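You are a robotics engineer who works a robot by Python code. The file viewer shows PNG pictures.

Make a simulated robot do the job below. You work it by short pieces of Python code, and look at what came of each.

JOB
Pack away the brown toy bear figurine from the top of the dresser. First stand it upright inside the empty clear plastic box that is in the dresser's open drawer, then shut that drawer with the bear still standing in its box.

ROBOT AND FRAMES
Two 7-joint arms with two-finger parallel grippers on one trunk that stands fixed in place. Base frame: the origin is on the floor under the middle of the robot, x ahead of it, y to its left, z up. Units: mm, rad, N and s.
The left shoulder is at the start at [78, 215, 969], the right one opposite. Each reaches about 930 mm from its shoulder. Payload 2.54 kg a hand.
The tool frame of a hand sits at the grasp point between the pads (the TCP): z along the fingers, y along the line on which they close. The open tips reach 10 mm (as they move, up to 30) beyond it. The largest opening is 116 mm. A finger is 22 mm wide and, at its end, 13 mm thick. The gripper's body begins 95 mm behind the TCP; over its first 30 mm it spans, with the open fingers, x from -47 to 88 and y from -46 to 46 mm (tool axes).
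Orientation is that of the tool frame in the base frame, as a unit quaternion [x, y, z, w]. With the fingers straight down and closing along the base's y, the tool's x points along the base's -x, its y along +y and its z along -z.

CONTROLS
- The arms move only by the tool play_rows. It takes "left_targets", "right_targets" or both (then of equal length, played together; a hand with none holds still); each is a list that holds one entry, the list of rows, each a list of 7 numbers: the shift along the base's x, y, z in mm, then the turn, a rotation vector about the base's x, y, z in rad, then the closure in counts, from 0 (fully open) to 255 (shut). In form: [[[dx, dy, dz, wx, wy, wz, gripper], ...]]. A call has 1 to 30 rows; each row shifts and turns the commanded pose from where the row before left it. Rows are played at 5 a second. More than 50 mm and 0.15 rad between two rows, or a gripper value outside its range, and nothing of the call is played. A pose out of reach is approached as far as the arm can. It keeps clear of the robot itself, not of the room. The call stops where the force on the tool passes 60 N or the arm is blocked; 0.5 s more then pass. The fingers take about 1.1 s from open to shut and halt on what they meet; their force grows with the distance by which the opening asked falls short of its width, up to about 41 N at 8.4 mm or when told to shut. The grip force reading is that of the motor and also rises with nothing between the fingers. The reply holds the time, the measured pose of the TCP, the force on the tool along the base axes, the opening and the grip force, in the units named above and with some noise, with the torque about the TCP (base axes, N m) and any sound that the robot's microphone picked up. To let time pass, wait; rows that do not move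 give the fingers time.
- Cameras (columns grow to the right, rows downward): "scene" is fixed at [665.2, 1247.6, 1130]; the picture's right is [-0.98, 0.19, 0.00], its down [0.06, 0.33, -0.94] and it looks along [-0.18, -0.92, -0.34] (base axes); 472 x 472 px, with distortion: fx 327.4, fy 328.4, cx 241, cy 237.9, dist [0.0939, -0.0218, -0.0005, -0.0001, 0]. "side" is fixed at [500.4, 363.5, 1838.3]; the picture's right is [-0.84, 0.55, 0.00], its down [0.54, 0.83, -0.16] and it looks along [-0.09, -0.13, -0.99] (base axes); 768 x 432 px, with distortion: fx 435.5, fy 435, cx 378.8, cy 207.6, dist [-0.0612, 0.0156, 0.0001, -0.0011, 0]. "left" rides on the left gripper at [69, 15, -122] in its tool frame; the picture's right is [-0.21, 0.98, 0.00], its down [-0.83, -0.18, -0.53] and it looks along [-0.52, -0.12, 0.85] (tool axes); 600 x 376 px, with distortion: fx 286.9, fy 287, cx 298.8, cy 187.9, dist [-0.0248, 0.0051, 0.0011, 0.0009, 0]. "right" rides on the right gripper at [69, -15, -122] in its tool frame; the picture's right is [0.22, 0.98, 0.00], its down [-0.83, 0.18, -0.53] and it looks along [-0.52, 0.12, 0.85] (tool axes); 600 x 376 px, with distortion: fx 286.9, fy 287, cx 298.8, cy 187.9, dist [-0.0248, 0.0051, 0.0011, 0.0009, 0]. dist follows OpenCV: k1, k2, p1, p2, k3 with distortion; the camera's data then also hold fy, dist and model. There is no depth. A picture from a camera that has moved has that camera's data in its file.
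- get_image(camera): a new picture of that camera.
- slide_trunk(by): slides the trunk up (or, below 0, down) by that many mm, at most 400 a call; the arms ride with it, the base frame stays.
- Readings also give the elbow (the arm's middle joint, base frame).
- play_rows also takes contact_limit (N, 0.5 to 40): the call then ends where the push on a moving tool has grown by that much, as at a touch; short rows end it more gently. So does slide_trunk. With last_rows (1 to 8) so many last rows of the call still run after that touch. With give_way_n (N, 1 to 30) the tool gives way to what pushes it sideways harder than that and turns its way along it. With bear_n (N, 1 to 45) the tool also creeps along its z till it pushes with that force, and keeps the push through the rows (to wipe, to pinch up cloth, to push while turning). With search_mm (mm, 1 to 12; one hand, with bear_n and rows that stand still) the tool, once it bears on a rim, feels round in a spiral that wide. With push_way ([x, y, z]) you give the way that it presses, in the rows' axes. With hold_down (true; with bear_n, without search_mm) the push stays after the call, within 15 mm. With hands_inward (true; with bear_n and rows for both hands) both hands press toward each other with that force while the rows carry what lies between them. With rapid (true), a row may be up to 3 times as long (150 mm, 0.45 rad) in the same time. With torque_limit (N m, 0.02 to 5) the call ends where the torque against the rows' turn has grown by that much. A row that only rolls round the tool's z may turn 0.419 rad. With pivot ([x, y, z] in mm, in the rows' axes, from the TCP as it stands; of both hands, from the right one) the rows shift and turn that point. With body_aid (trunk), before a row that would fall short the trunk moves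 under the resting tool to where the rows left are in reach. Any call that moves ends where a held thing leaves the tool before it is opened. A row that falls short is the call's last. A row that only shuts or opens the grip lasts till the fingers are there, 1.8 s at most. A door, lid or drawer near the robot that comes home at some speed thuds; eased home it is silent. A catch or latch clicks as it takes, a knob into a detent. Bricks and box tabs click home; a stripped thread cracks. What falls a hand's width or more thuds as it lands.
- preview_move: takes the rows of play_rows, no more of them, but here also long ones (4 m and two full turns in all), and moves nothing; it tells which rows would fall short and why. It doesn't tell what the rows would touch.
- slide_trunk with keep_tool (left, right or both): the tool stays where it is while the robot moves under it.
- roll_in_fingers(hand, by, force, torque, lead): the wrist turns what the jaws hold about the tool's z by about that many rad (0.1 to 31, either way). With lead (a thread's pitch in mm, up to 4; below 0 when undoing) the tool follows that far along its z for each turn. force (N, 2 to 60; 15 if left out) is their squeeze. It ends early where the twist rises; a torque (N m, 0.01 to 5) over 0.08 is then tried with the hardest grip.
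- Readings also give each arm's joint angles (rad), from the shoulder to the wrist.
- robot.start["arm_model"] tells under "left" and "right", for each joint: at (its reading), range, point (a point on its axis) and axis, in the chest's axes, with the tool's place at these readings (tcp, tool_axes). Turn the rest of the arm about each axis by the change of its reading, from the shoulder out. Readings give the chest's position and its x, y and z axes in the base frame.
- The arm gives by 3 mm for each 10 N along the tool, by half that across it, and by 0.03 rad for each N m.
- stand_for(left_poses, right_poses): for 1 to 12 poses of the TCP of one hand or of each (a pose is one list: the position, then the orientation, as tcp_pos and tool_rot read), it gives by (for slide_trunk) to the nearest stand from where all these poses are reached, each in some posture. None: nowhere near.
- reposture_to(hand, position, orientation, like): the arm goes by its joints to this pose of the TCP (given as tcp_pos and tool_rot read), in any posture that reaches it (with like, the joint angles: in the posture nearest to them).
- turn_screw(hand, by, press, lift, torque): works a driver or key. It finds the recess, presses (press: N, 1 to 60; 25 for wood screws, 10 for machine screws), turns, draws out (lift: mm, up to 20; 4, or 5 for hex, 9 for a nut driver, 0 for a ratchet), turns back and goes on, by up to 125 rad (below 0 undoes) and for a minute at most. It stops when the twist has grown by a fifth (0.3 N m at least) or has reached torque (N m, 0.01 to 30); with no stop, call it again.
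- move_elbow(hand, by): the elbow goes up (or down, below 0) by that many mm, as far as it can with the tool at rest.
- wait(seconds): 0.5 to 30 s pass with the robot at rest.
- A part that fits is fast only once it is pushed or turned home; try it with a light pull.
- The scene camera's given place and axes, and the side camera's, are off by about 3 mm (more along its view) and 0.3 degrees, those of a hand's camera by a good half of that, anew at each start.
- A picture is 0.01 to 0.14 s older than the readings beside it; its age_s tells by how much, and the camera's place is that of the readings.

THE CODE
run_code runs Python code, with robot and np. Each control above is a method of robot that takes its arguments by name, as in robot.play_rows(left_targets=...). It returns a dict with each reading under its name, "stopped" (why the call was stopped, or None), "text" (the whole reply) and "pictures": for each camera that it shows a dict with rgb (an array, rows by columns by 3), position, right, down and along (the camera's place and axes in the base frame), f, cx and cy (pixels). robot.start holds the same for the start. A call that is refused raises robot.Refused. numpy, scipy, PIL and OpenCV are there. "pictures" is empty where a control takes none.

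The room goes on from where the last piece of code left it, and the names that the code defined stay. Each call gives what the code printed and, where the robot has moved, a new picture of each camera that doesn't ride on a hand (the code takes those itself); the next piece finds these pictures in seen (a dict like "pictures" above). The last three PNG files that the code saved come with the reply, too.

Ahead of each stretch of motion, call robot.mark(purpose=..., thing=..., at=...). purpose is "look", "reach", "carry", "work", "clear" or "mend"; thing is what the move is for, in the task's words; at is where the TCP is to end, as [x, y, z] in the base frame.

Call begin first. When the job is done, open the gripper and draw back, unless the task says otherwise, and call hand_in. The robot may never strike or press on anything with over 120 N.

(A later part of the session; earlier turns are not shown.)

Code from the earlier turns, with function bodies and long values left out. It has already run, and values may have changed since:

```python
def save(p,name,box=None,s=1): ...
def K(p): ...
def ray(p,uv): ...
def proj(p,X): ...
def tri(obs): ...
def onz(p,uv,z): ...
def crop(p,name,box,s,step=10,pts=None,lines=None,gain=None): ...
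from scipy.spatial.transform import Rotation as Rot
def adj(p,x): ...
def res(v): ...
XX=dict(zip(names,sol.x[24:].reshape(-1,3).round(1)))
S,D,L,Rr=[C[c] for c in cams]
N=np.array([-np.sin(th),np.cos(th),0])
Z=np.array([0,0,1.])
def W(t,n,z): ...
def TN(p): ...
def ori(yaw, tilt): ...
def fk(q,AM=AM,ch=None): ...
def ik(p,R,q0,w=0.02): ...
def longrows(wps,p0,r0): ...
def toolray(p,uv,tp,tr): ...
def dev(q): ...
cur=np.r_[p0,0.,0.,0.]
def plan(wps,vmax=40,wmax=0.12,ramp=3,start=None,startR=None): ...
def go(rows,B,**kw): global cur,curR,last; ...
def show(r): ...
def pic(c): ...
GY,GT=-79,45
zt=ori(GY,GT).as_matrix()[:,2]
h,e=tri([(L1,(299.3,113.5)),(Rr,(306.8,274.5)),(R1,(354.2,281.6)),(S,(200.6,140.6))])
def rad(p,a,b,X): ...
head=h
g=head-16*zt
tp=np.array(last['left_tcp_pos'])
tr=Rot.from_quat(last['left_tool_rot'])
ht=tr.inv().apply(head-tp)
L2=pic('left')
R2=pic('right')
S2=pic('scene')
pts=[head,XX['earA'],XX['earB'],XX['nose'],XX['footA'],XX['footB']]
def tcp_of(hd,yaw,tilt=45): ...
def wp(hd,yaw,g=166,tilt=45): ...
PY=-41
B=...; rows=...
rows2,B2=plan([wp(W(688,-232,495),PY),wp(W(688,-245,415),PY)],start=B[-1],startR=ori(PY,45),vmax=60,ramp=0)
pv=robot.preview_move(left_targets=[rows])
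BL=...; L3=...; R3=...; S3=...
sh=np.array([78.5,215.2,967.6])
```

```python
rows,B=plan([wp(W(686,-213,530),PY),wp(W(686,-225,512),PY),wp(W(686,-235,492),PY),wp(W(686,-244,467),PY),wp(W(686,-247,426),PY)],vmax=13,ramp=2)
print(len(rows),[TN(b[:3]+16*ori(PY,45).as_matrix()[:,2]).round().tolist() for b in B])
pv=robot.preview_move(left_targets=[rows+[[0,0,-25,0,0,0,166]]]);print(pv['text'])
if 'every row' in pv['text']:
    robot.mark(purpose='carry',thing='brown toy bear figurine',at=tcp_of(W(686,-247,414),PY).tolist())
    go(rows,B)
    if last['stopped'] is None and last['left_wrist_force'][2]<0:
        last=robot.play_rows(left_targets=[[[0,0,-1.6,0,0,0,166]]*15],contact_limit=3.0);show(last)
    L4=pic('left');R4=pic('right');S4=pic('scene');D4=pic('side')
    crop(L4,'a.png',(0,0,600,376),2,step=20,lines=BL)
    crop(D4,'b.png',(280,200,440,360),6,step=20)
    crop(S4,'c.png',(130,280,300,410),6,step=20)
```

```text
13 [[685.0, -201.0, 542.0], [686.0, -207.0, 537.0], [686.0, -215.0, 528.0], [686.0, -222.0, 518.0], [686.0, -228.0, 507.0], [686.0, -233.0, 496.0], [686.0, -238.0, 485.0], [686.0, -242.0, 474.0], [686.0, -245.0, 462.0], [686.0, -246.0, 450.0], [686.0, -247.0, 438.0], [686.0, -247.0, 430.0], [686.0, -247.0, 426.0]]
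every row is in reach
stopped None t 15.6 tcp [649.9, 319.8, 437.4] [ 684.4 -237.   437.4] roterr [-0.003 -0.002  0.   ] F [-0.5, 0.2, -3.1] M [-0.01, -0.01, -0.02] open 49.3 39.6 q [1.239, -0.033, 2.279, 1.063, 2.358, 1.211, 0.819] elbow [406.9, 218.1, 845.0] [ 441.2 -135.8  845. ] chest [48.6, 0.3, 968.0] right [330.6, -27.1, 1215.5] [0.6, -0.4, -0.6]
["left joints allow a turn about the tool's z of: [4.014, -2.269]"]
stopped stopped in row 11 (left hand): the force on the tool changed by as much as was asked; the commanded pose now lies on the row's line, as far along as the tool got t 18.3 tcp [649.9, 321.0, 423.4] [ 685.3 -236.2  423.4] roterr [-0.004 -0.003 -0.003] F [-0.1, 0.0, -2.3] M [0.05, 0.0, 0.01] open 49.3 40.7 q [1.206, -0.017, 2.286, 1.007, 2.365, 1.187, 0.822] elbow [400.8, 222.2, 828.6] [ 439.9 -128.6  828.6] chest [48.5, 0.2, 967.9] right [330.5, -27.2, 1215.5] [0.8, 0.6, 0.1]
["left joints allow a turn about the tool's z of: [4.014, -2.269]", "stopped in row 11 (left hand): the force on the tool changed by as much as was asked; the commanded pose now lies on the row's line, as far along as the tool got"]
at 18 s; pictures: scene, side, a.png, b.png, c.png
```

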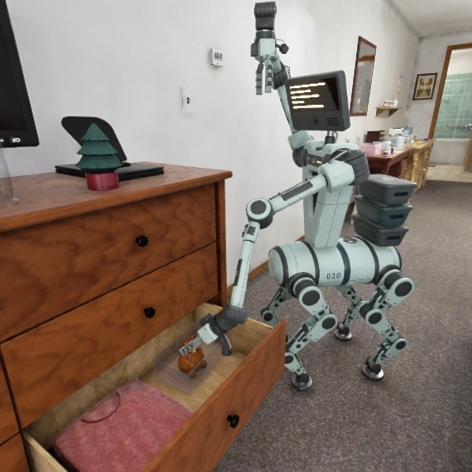

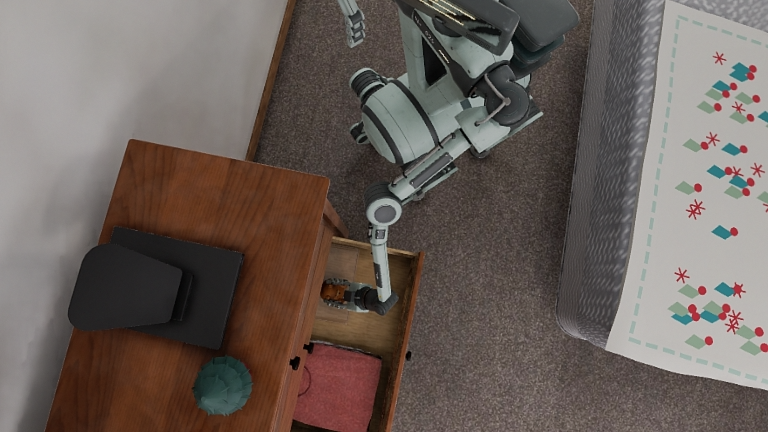

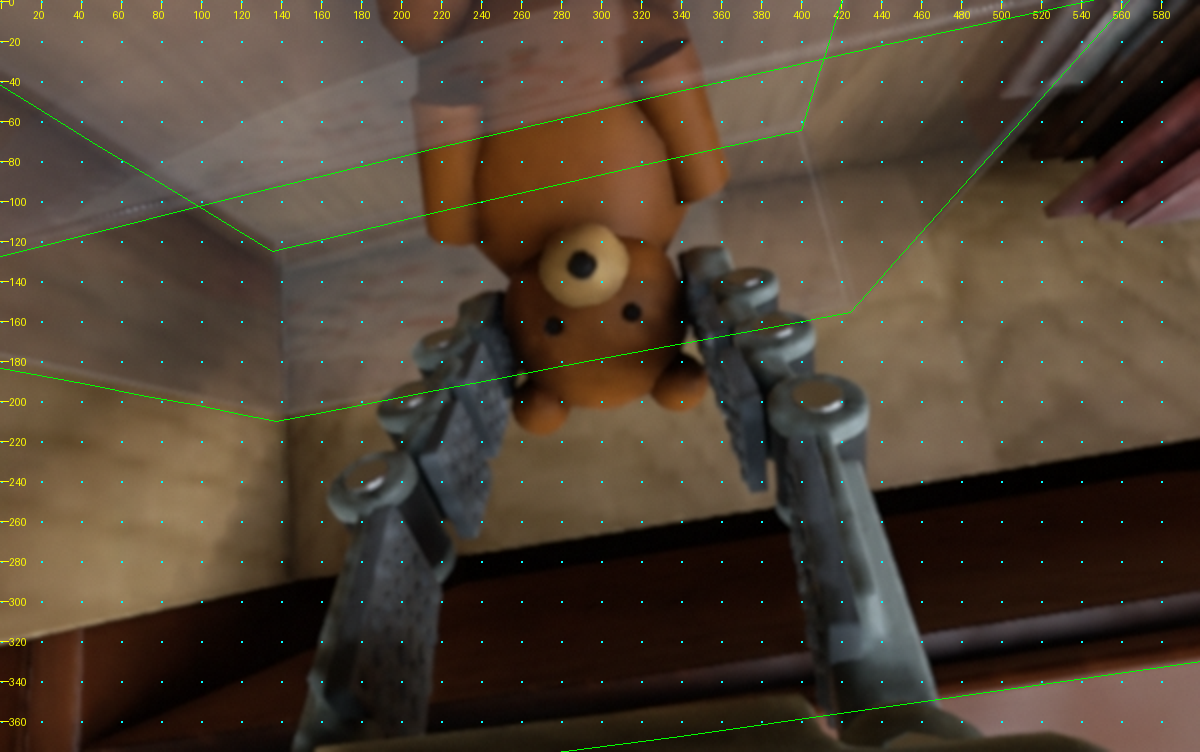

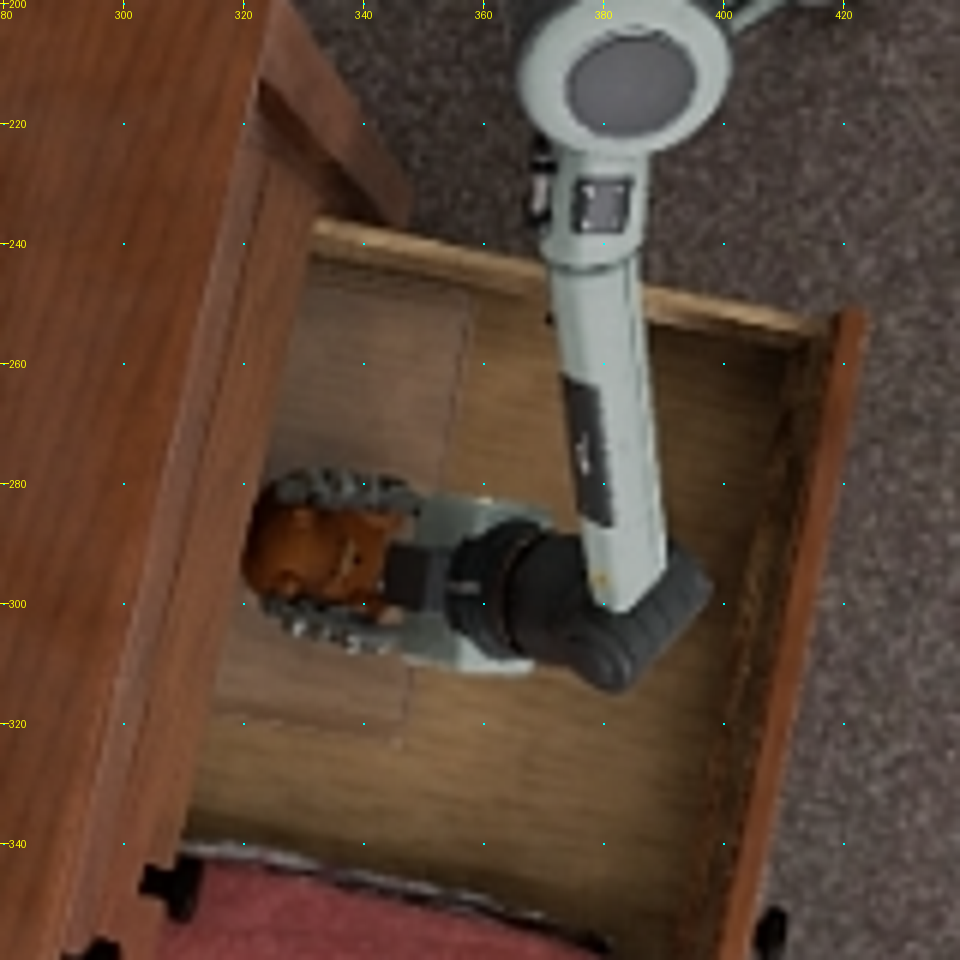

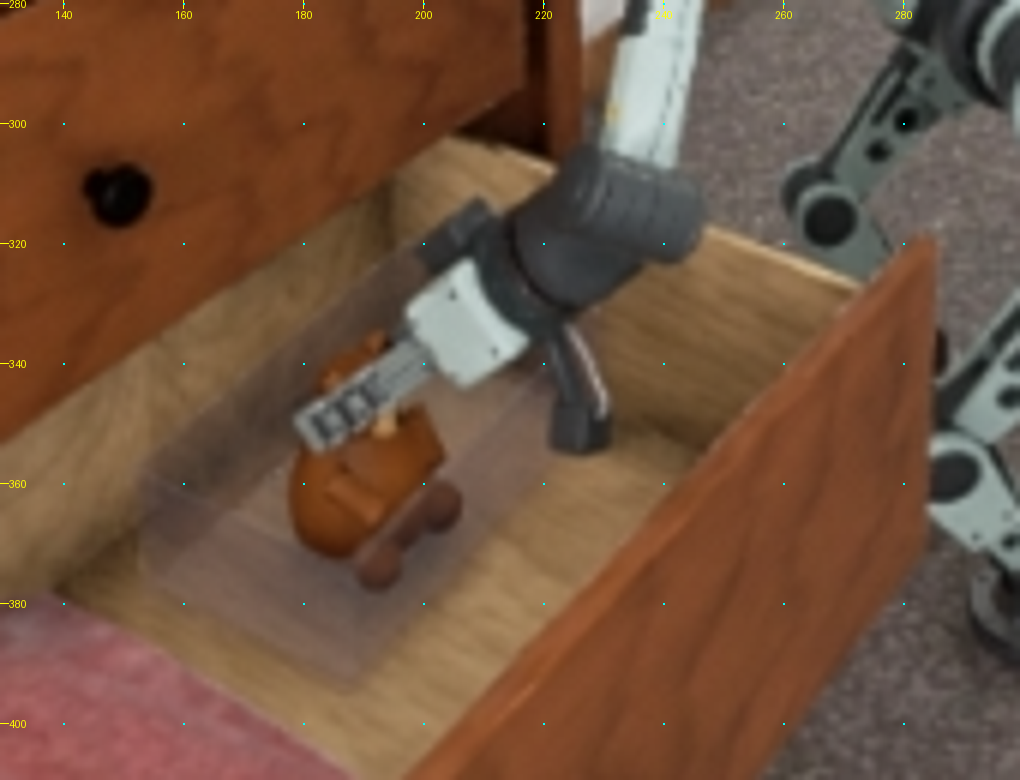

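```python
cur[2]=last['left_tcp_pos'][2];cur[5]=90
rows,B=plan([(W(684,-208,462),PY,45,90),(W(690,-178,545),PY,45,90),(W(700,-125,580),PY,45,90)],vmax=30,ramp=2)
rows=[[0,0,0,0,0,0,90]]+rows
print(len(rows),[TN(b[:3]).round().tolist() for b in B])
pv=robot.preview_move(left_targets=[rows]);print(pv['text'])
if 'every row' in pv['text']:
    robot.mark(purpose='clear',thing='brown toy bear figurine',at=B[-1][:3].tolist())
    go(rows,B)
    L5=pic('left');R5=pic('right');S5=pic('scene');D5=pic('side')
    Rz=Rot.from_euler('z',PY-GY+1,degrees=True);hp=np.array([649.9,321,423.4])+16*ori(PY,45).as_matrix()[:,2]
    pts=[hp+Rz.apply(XX[k]-head) for k in ['earA','earB','nose','footA','footB']]
    crop(L5,'a.png',(0,0,600,376),2,step=20,pts=pts)
    crop(D5,'b.png',(280,200,440,360),6,step=20,pts=pts)
    crop(S5,'c.png',(130,280,300,410),6,step=20,pts=pts)
```

```text
10 [[685.0, -230.0, 431.0], [684.0, -218.0, 446.0], [684.0, -204.0, 471.0], [686.0, -196.0, 498.0], [688.0, -187.0, 526.0], [691.0, -173.0, 551.0], [695.0, -151.0, 568.0], [698.0, -134.0, 576.0], [700.0, -125.0, 580.0]]
every row is in reach
stopped None t 21.4 tcp [579.5, 408.9, 579.8] [ 698.3 -124.3  579.8] roterr [-0.002 -0.003  0.003] F [-0.1, 0.5, 0.6] M [0.03, -0.02, -0.01] open 74.8 0.1 q [1.494, 0.003, 2.142, 1.501, 2.197, 1.566, 0.709] elbow [426.2, 233.4, 929.7] [ 465.7 -138.8  929.7] chest [48.3, 0.1, 968.0] right [330.2, -27.3, 1215.6] [0.2, -0.6, -0.3]
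["left joints allow a turn about the tool's z of: [4.189, -2.443]"]
at 21 s; pictures: scene, side, a.png, b.png, c.png
```

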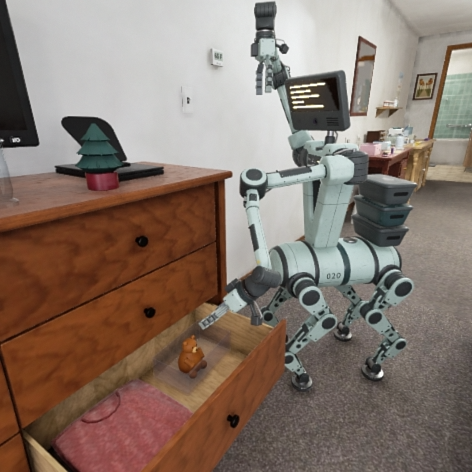

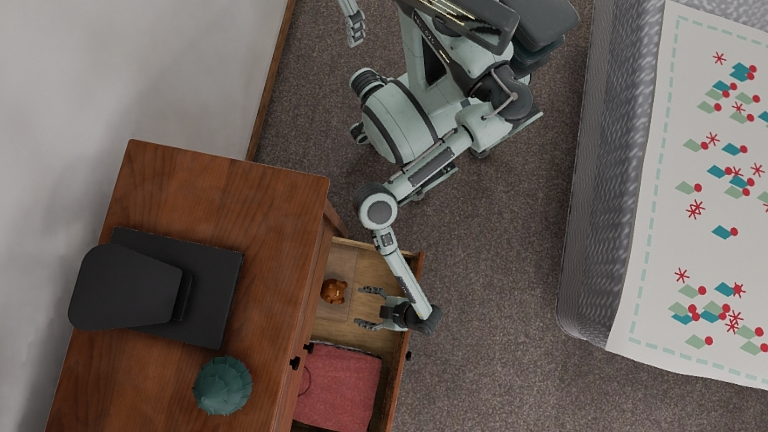

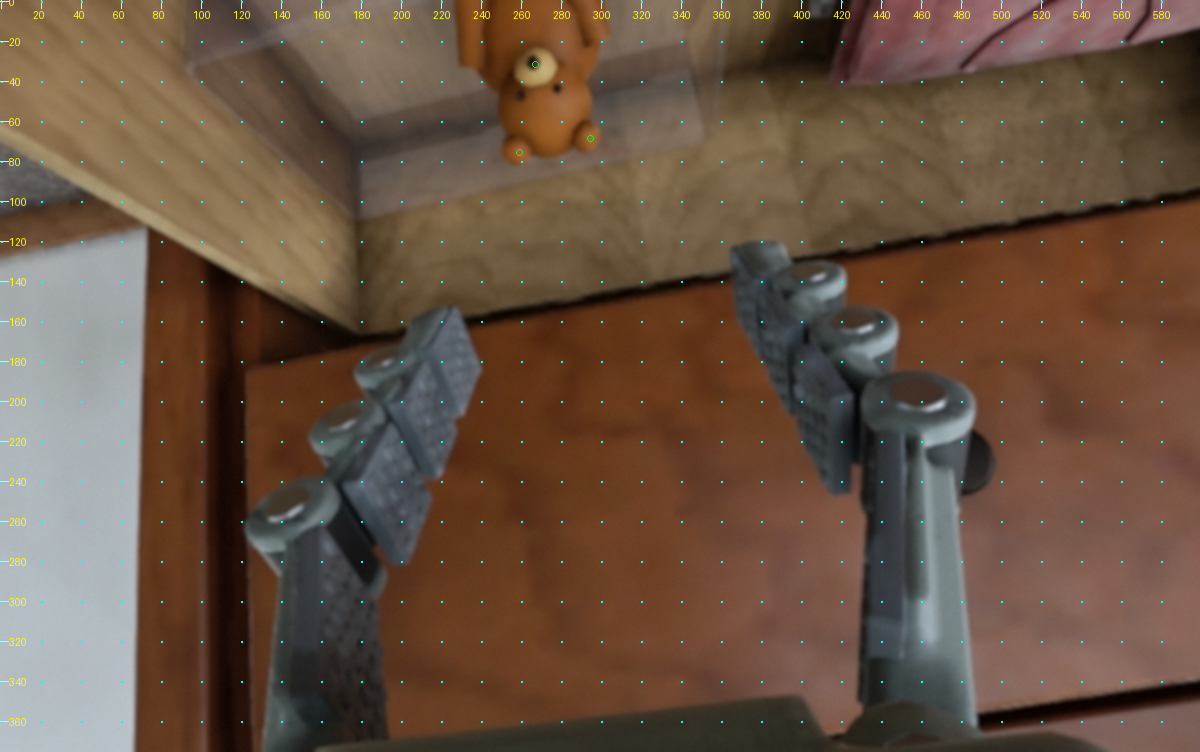

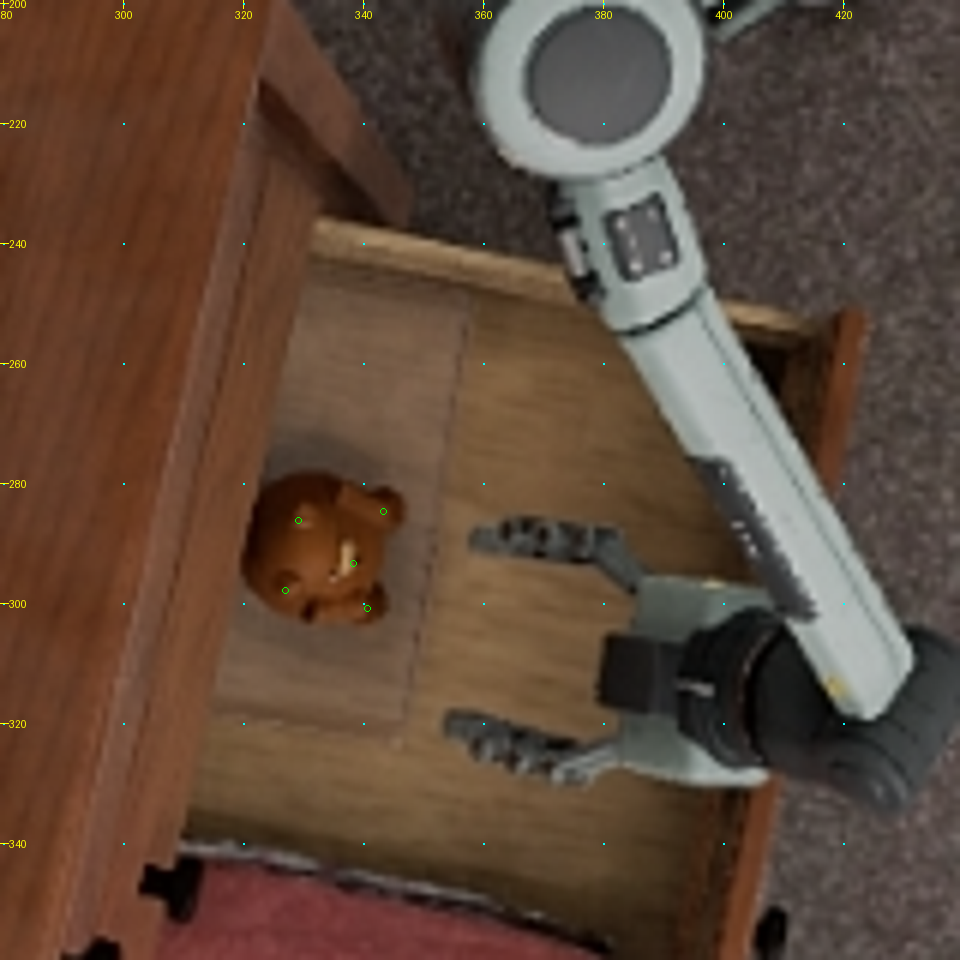

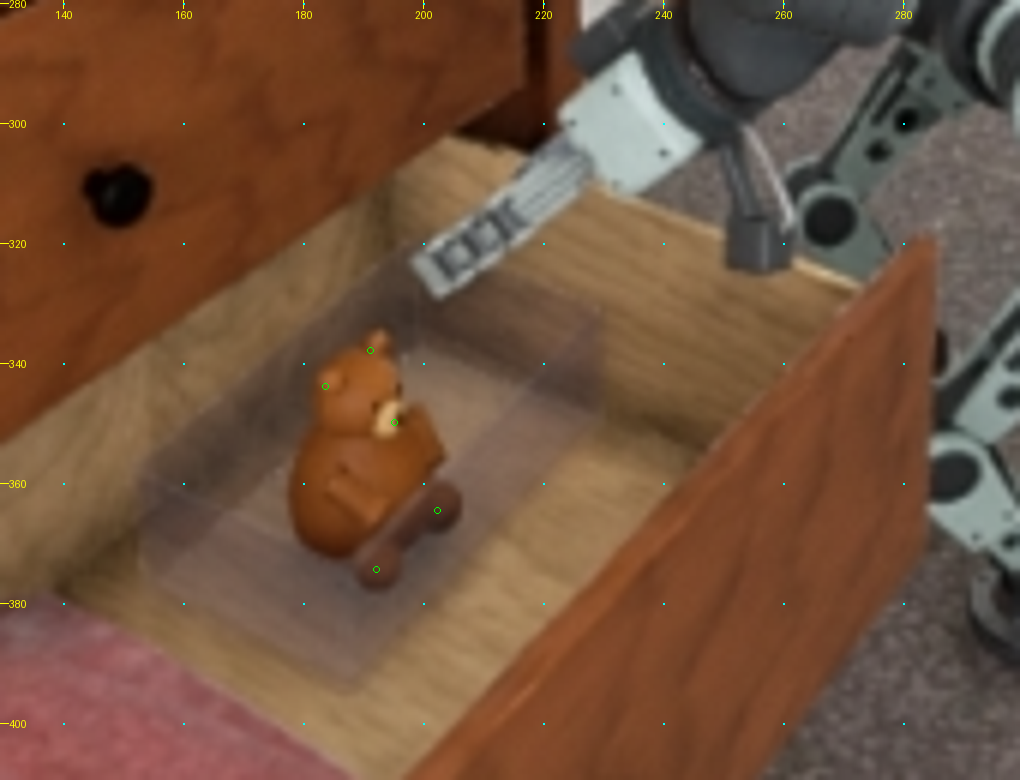

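```python
rows,B=plan([(W(725,-10,578),-43,47,200),(W(742,58,560),-44,49,250),(W(750,74,510),-44.7,50,250),(W(750,63,478),-44.7,50,250)],vmax=34,ramp=2)
steps=[4,4,4,5,7,9,12,14]+[16]*11+[13,10,8,6,4]
print(len(rows),[TN(b[:3]).round().tolist() for b in B],sum(steps),len(steps))
pv=robot.preview_move(left_targets=[rows+[[*map(float,-310*N),0,0,0,250]]]);print(pv['text'])
if 'every row' in pv['text']:
    robot.mark(purpose='reach',thing="dresser's open drawer",at=B[-1][:3].tolist())
    go(rows,B)
    if last['stopped'] is None and np.linalg.norm(last['left_wrist_force'])<4:
        robot.mark(purpose='work',thing="dresser's open drawer",at=W(750,-234,478).tolist())
        B=B.copy();B[-1][:3]-=sum(steps)*N
        go([[*map(float,-s*N),0,0,0,250] for s in steps],B)
    L6=pic('left');R6=pic('right');S6=pic('scene');D6=pic('side')
    crop(L6,'a.png',(0,0,600,376),2,step=20)
    crop(D6,'b.png',(260,200,440,432),4.5,step=20)
    crop(S6,'c.png',(0,250,300,472),4,step=20)
```

```text
11 [[702.0, -115.0, 580.0], [706.0, -95.0, 580.0], [713.0, -64.0, 580.0], [719.0, -34.0, 579.0], [726.0, -4.0, 578.0], [733.0, 26.0, 573.0], [741.0, 54.0, 563.0], [748.0, 69.0, 537.0], [750.0, 74.0, 507.0], [750.0, 68.0, 487.0], [750.0, 63.0, 478.0]] 276 24
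every row is in reach
stopped None t 24.1 tcp [483.1, 577.6, 477.6] [750.4  62.9 477.6] roterr [-0.003  0.003  0.002] F [-0.1, -0.6, 0.7] M [0.02, -0.01, 0.05] open 2.6 0.2 q [1.052, 0.588, 2.292, 0.756, 2.206, 1.637, 0.684] elbow [316.3, 421.5, 818.4] [522.1  71.7 818.4] chest [47.7, -0.5, 968.7] right [330.2, -27.4, 1215.6] [0.5, -0.3, 1.0]
["left joints allow a turn about the tool's z of: [3.84, -2.269]"]
stopped None t 29.4 tcp [678.0, 382.7, 478.8] [ 748.9 -212.7  478.8] roterr [0.    0.005 0.003] F [-2.6, 2.5, 0.4] M [-0.01, 0.05, -0.03] open 2.6 0.0 q [1.216, 0.164, 2.229, 0.799, 2.29, 1.312, 0.915] elbow [393.4, 287.9, 838.1] [481.4 -77.1 838.1] chest [47.7, -0.4, 968.8] right [330.2, -27.2, 1215.6] [-0.5, -0.5, 0.0]
["left joints allow a turn about the tool's z of: [4.014, -2.094]"]
at 29 s; pictures: scene, side, a.png, b.png, c.png
```

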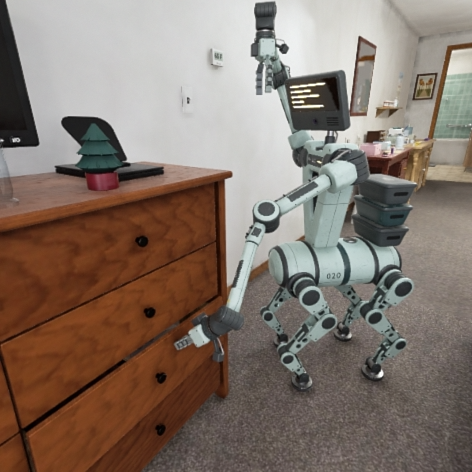

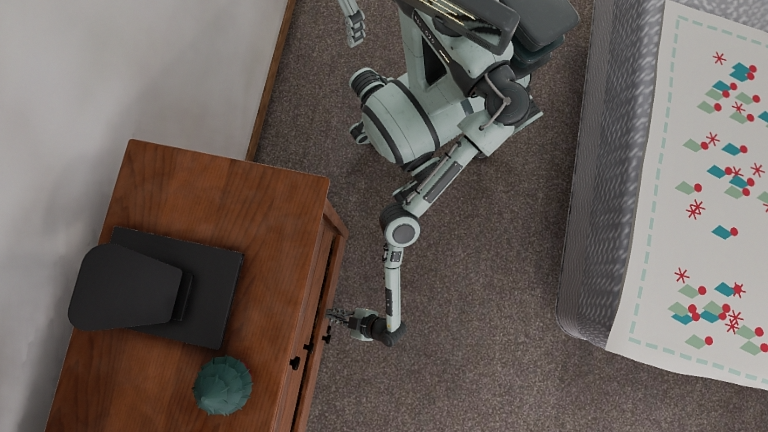

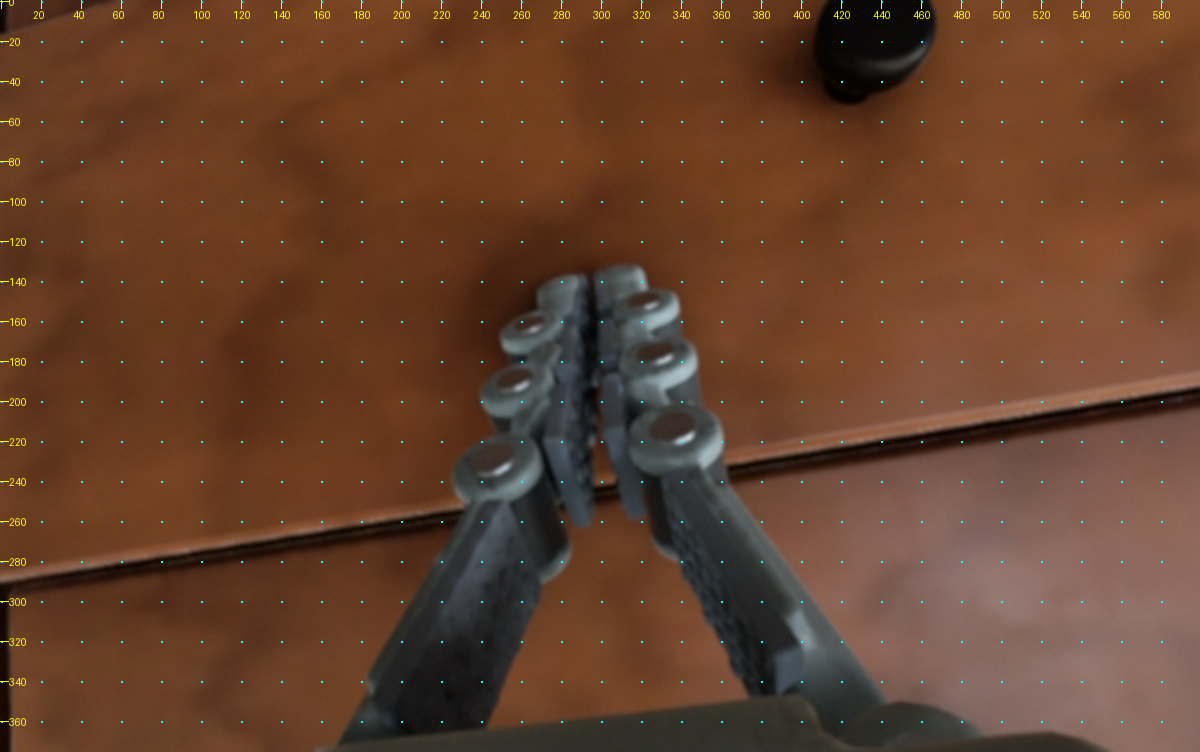

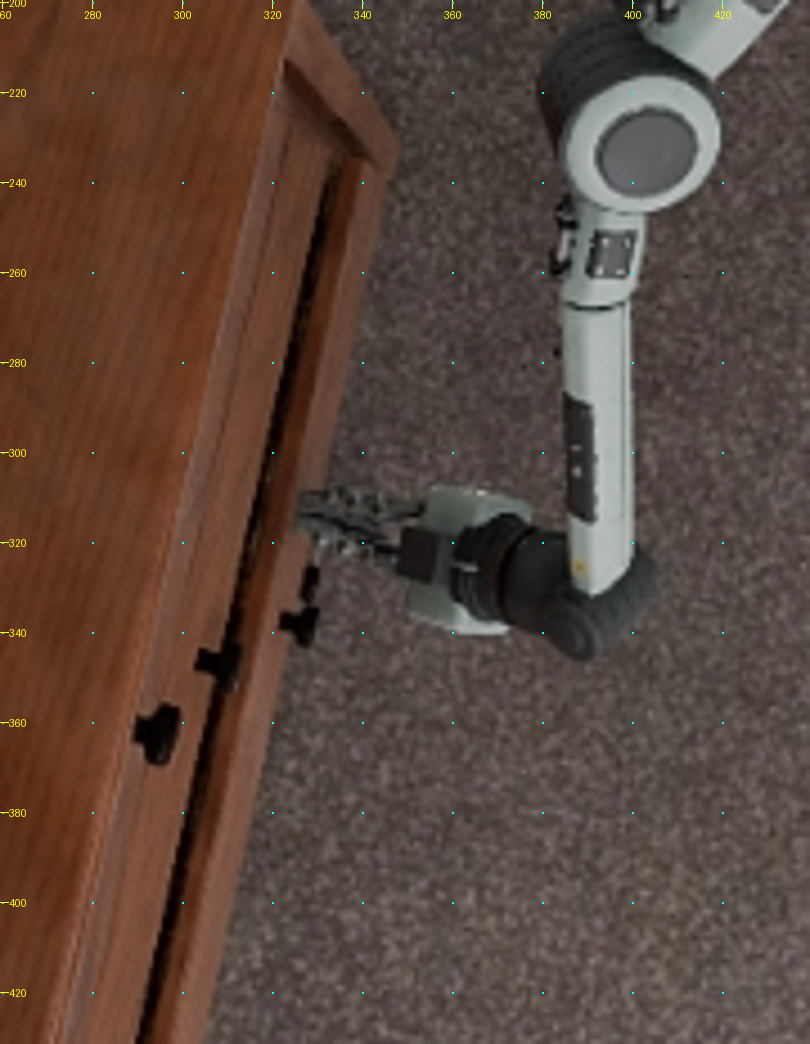

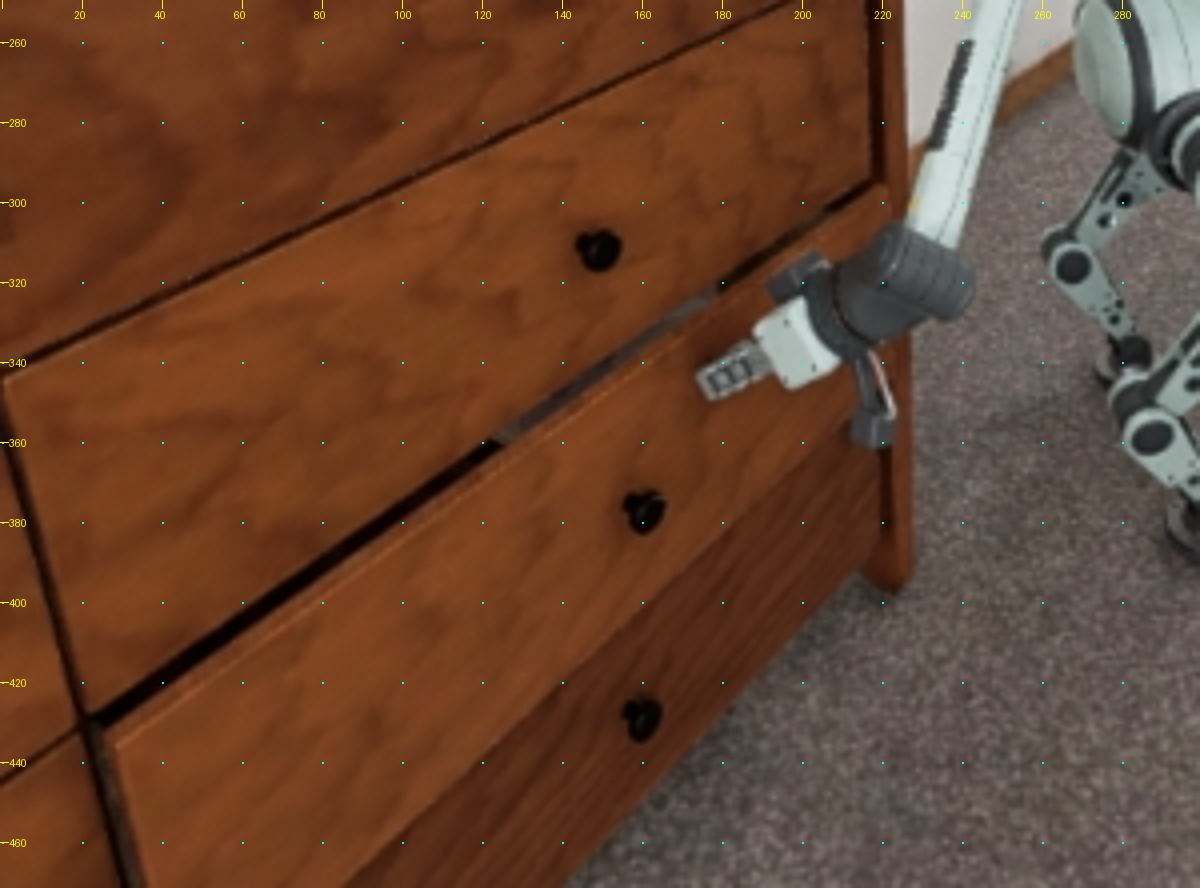

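```python
print('knob now',TN(tri([(S6,(161.5,377.5)),(D6,(328,338.5))])[0]))
robot.mark(purpose='work',thing="dresser's open drawer",at=W(750,-238,478).tolist())
steps=[4]*4+[2]*13
last=robot.play_rows(left_targets=[[[*map(float,-s*N),0,0,0,250] for s in steps]],contact_limit=10);show(last)
L7=pic('left');R7=pic('right');S7=pic('scene');D7=pic('side')
pts=[W(830,-243.5,z) for z in (833,621,409,197)]
crop(L7,'a.png',(0,0,600,376),2,step=20,pts=pts[1:3])
crop(D7,'b.png',(260,200,440,432),4.5,step=20,pts=pts)
crop(S7,'c.png',(0,250,300,472),4,step=20,pts=pts)
```

```text
knob now [ 830.4 -219.2  410.6]
stopped stopped in row 13 (left hand): the force on the tool changed by as much as was asked; the commanded pose now lies on the row's line, as far along as the tool got t 32.4 tcp [694.8, 366.4, 478.3] [ 749.2 -236.1  478.3] roterr [-0.001  0.003  0.003] F [-1.9, 2.4, 0.5] M [0.0, 0.0, -0.01] open 2.7 0.2 q [1.21, 0.154, 2.231, 0.745, 2.286, 1.267, 0.956] elbow [392.0, 281.0, 834.3] [475.5 -81.  834.3] chest [47.7, -0.4, 968.8] right [330.1, -27.3, 1215.7] [0.5, -0.9, 0.0]
["left joints allow a turn about the tool's z of: [4.189, -2.094]", 'heard: thud', "stopped in row 13 (left hand): the force on the tool changed by as much as was asked; the commanded pose now lies on the row's line, as far along as the tool got"]
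at 32 s; pictures: scene, side, a.png, b.png, c.png
```

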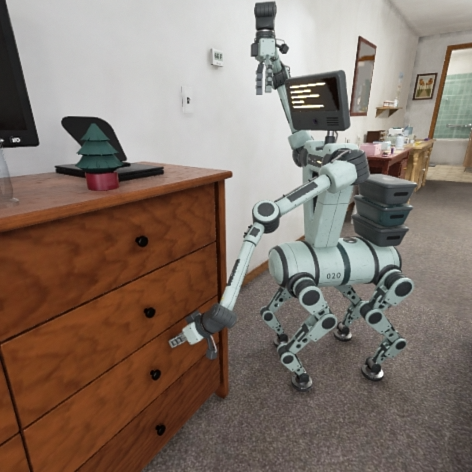

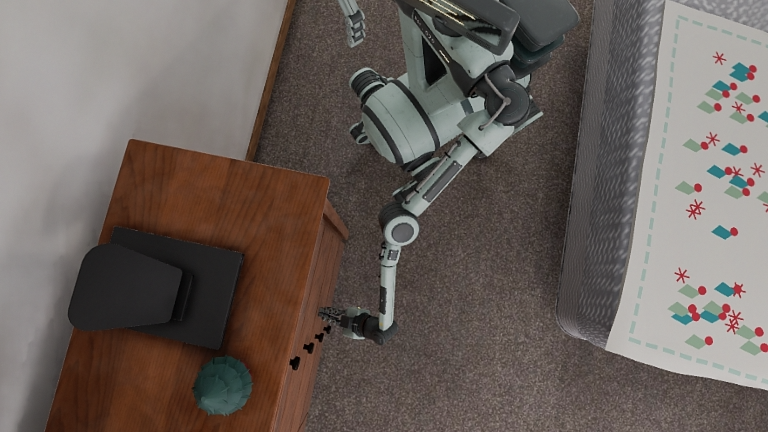

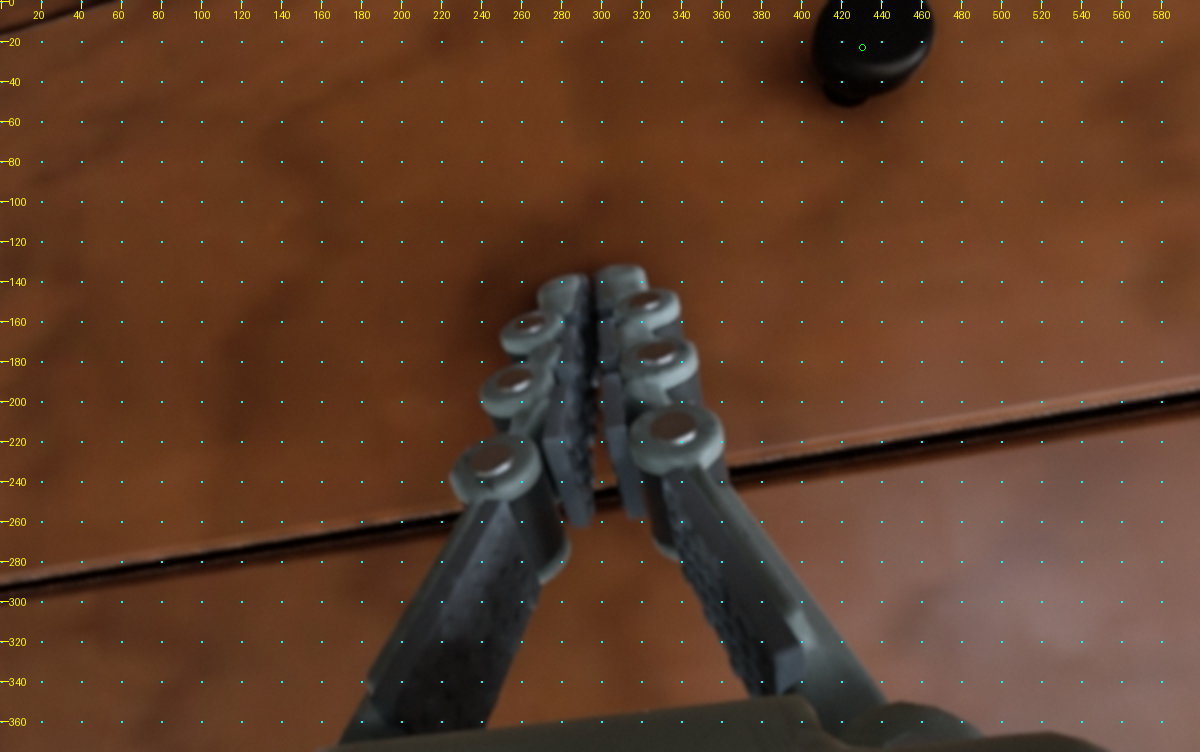

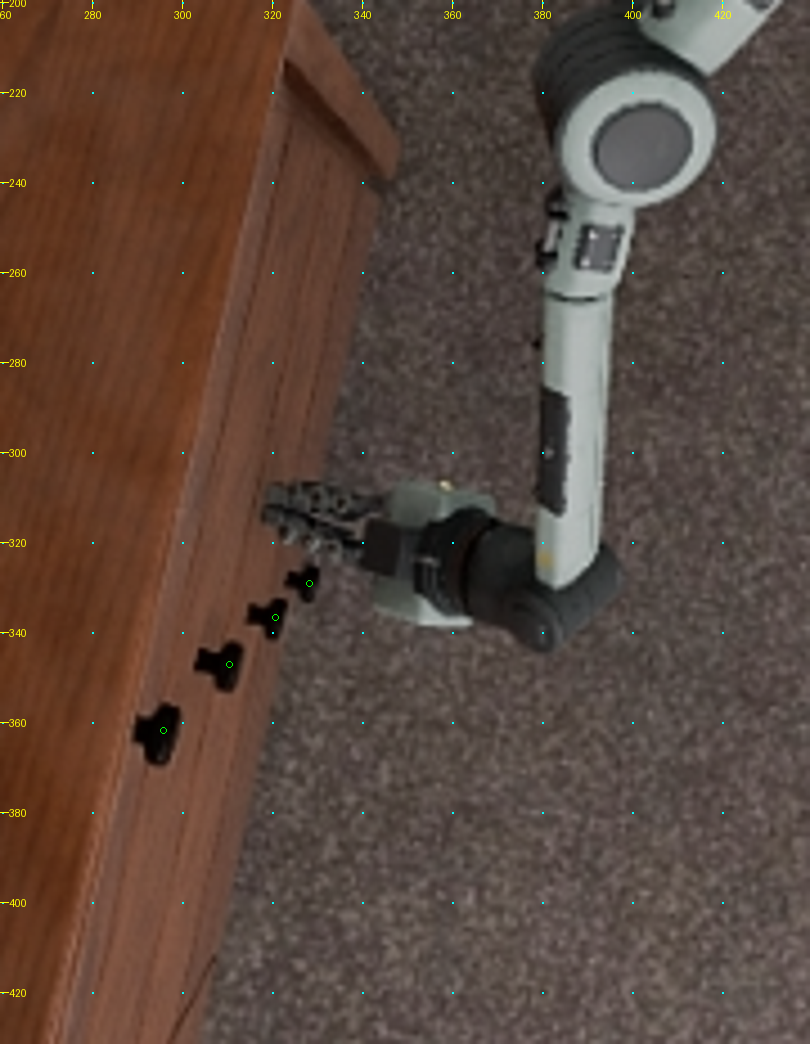

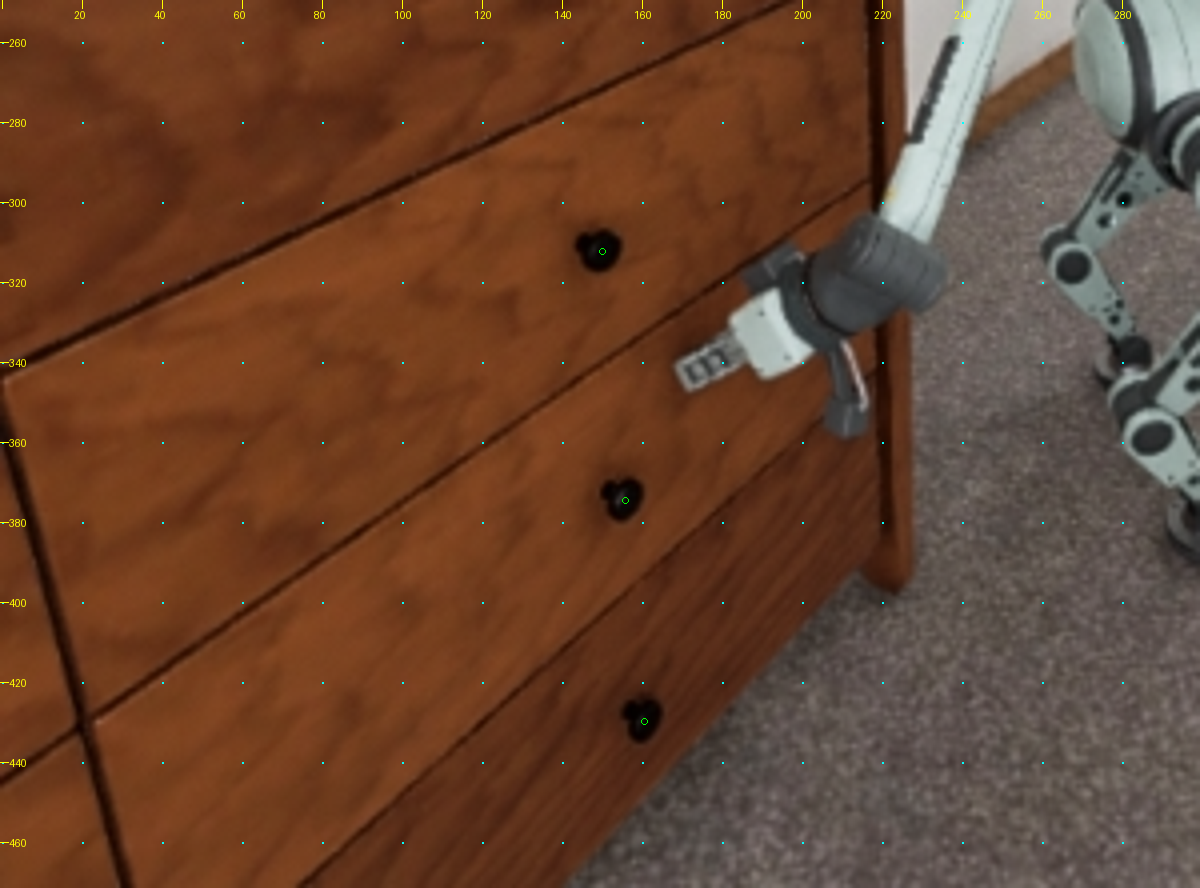

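```python
cur[:3]=W(750,-236,478)
rows,B=plan([(W(742,-200,492),-44.7,50,235),(W(705,-70,560),-44.7,50,0)],vmax=30,ramp=2)
pv=robot.preview_move(left_targets=[rows]);print(len(rows),pv['text'])
if 'every row' in pv['text']:
    robot.mark(purpose='clear',thing="dresser's drawer",at=B[-1][:3].tolist())
    go(rows,B)
    L8=pic('left');S8=pic('scene');D8=pic('side')
    crop(L8,'a.png',(0,0,600,376),2,step=20,pts=pts[1:3])
    crop(D8,'b.png',(260,200,440,432),4.5,step=20,pts=pts)
    crop(S8,'c.png',(0,100,300,472),3,step=20,pts=pts)
```

```text
9 every row is in reach
stopped None t 34.7 tcp [544.5, 450.4, 559.2] [703.1 -70.2 559.2] roterr [-0.002 -0.002  0.001] F [-0.4, -0.2, 0.2] M [-0.03, -0.03, -0.01] open 115.7 0.0 q [1.388, 0.171, 2.152, 1.372, 2.206, 1.702, 0.609] elbow [411.7, 290.8, 894.2] [496.3 -88.1 894.2] chest [47.7, -0.5, 968.8] right [330.2, -27.3, 1215.6] [0.5, 0.8, 0.1]
["left joints allow a turn about the tool's z of: [4.014, -2.443]"]
at 35 s; pictures: scene, side, a.png, b.png, c.png
```

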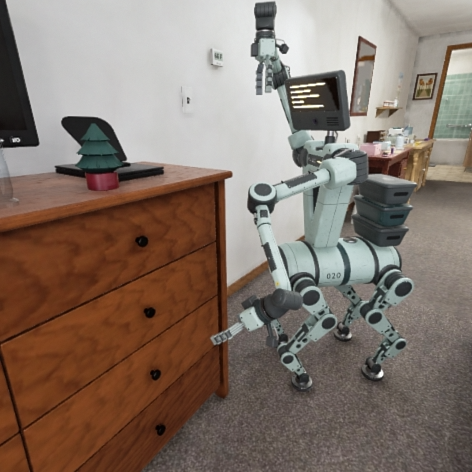

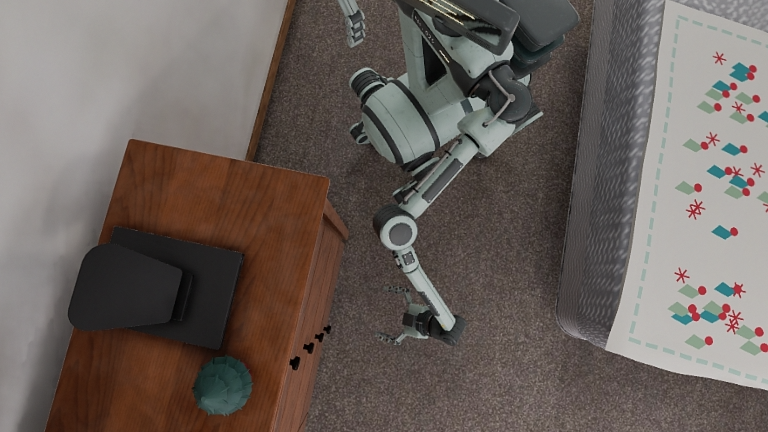

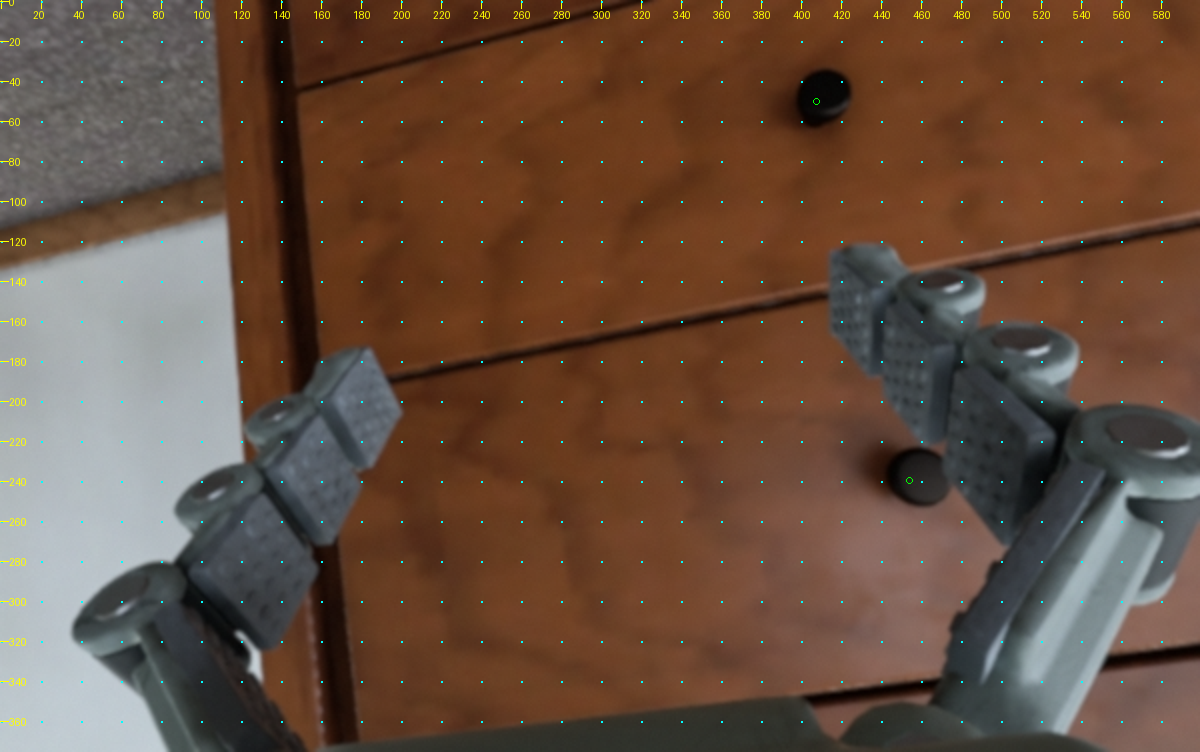

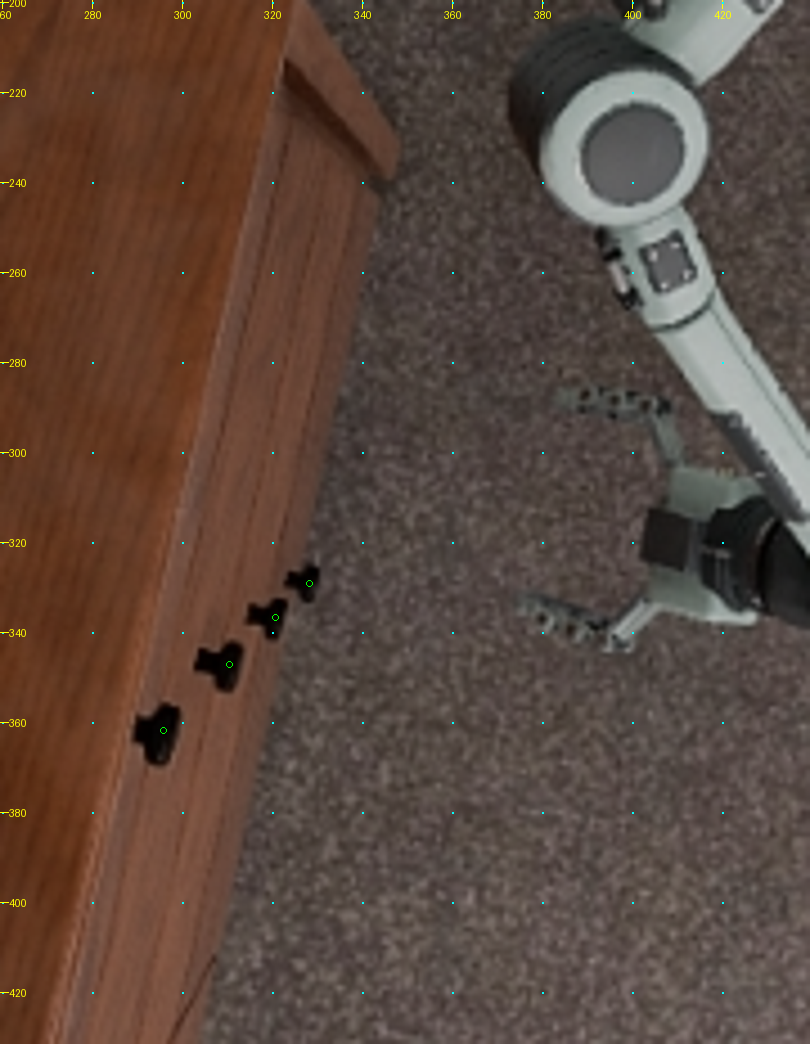

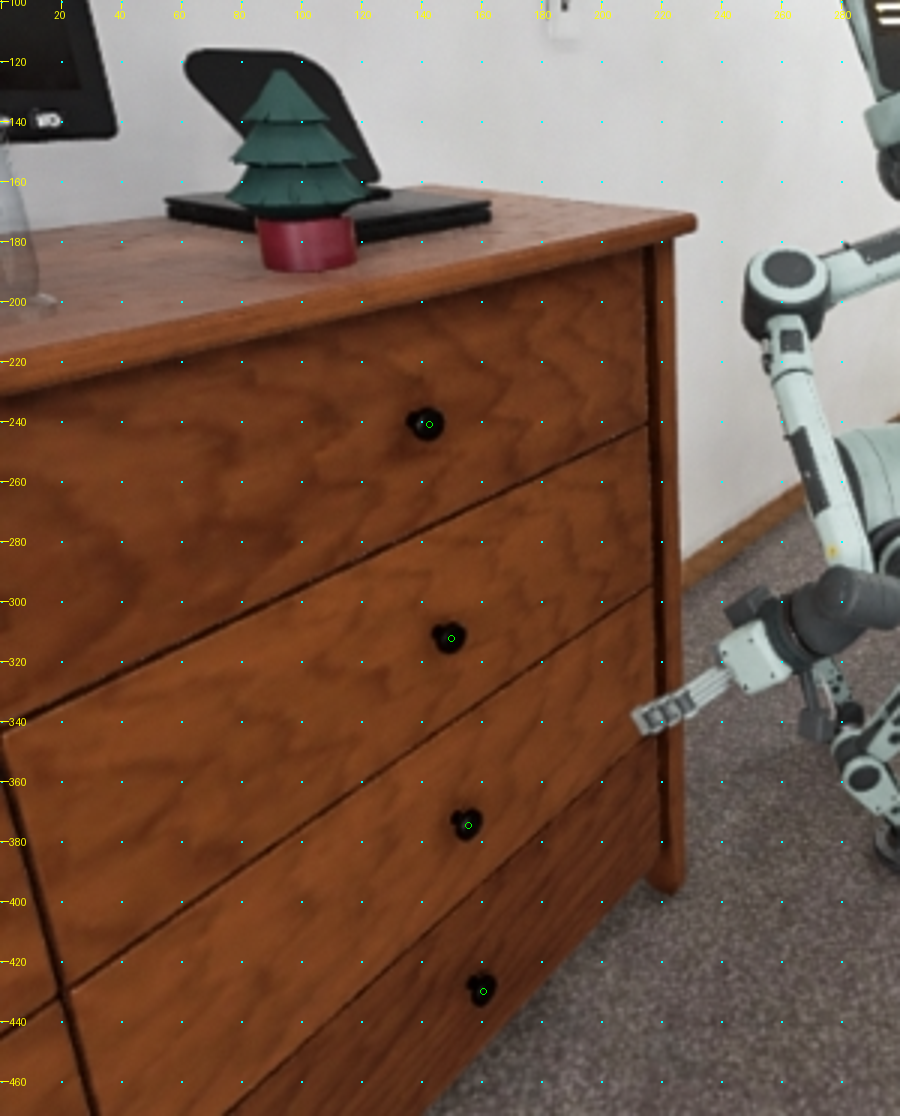

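Request:
hand_in()

```text
Handed in.
```

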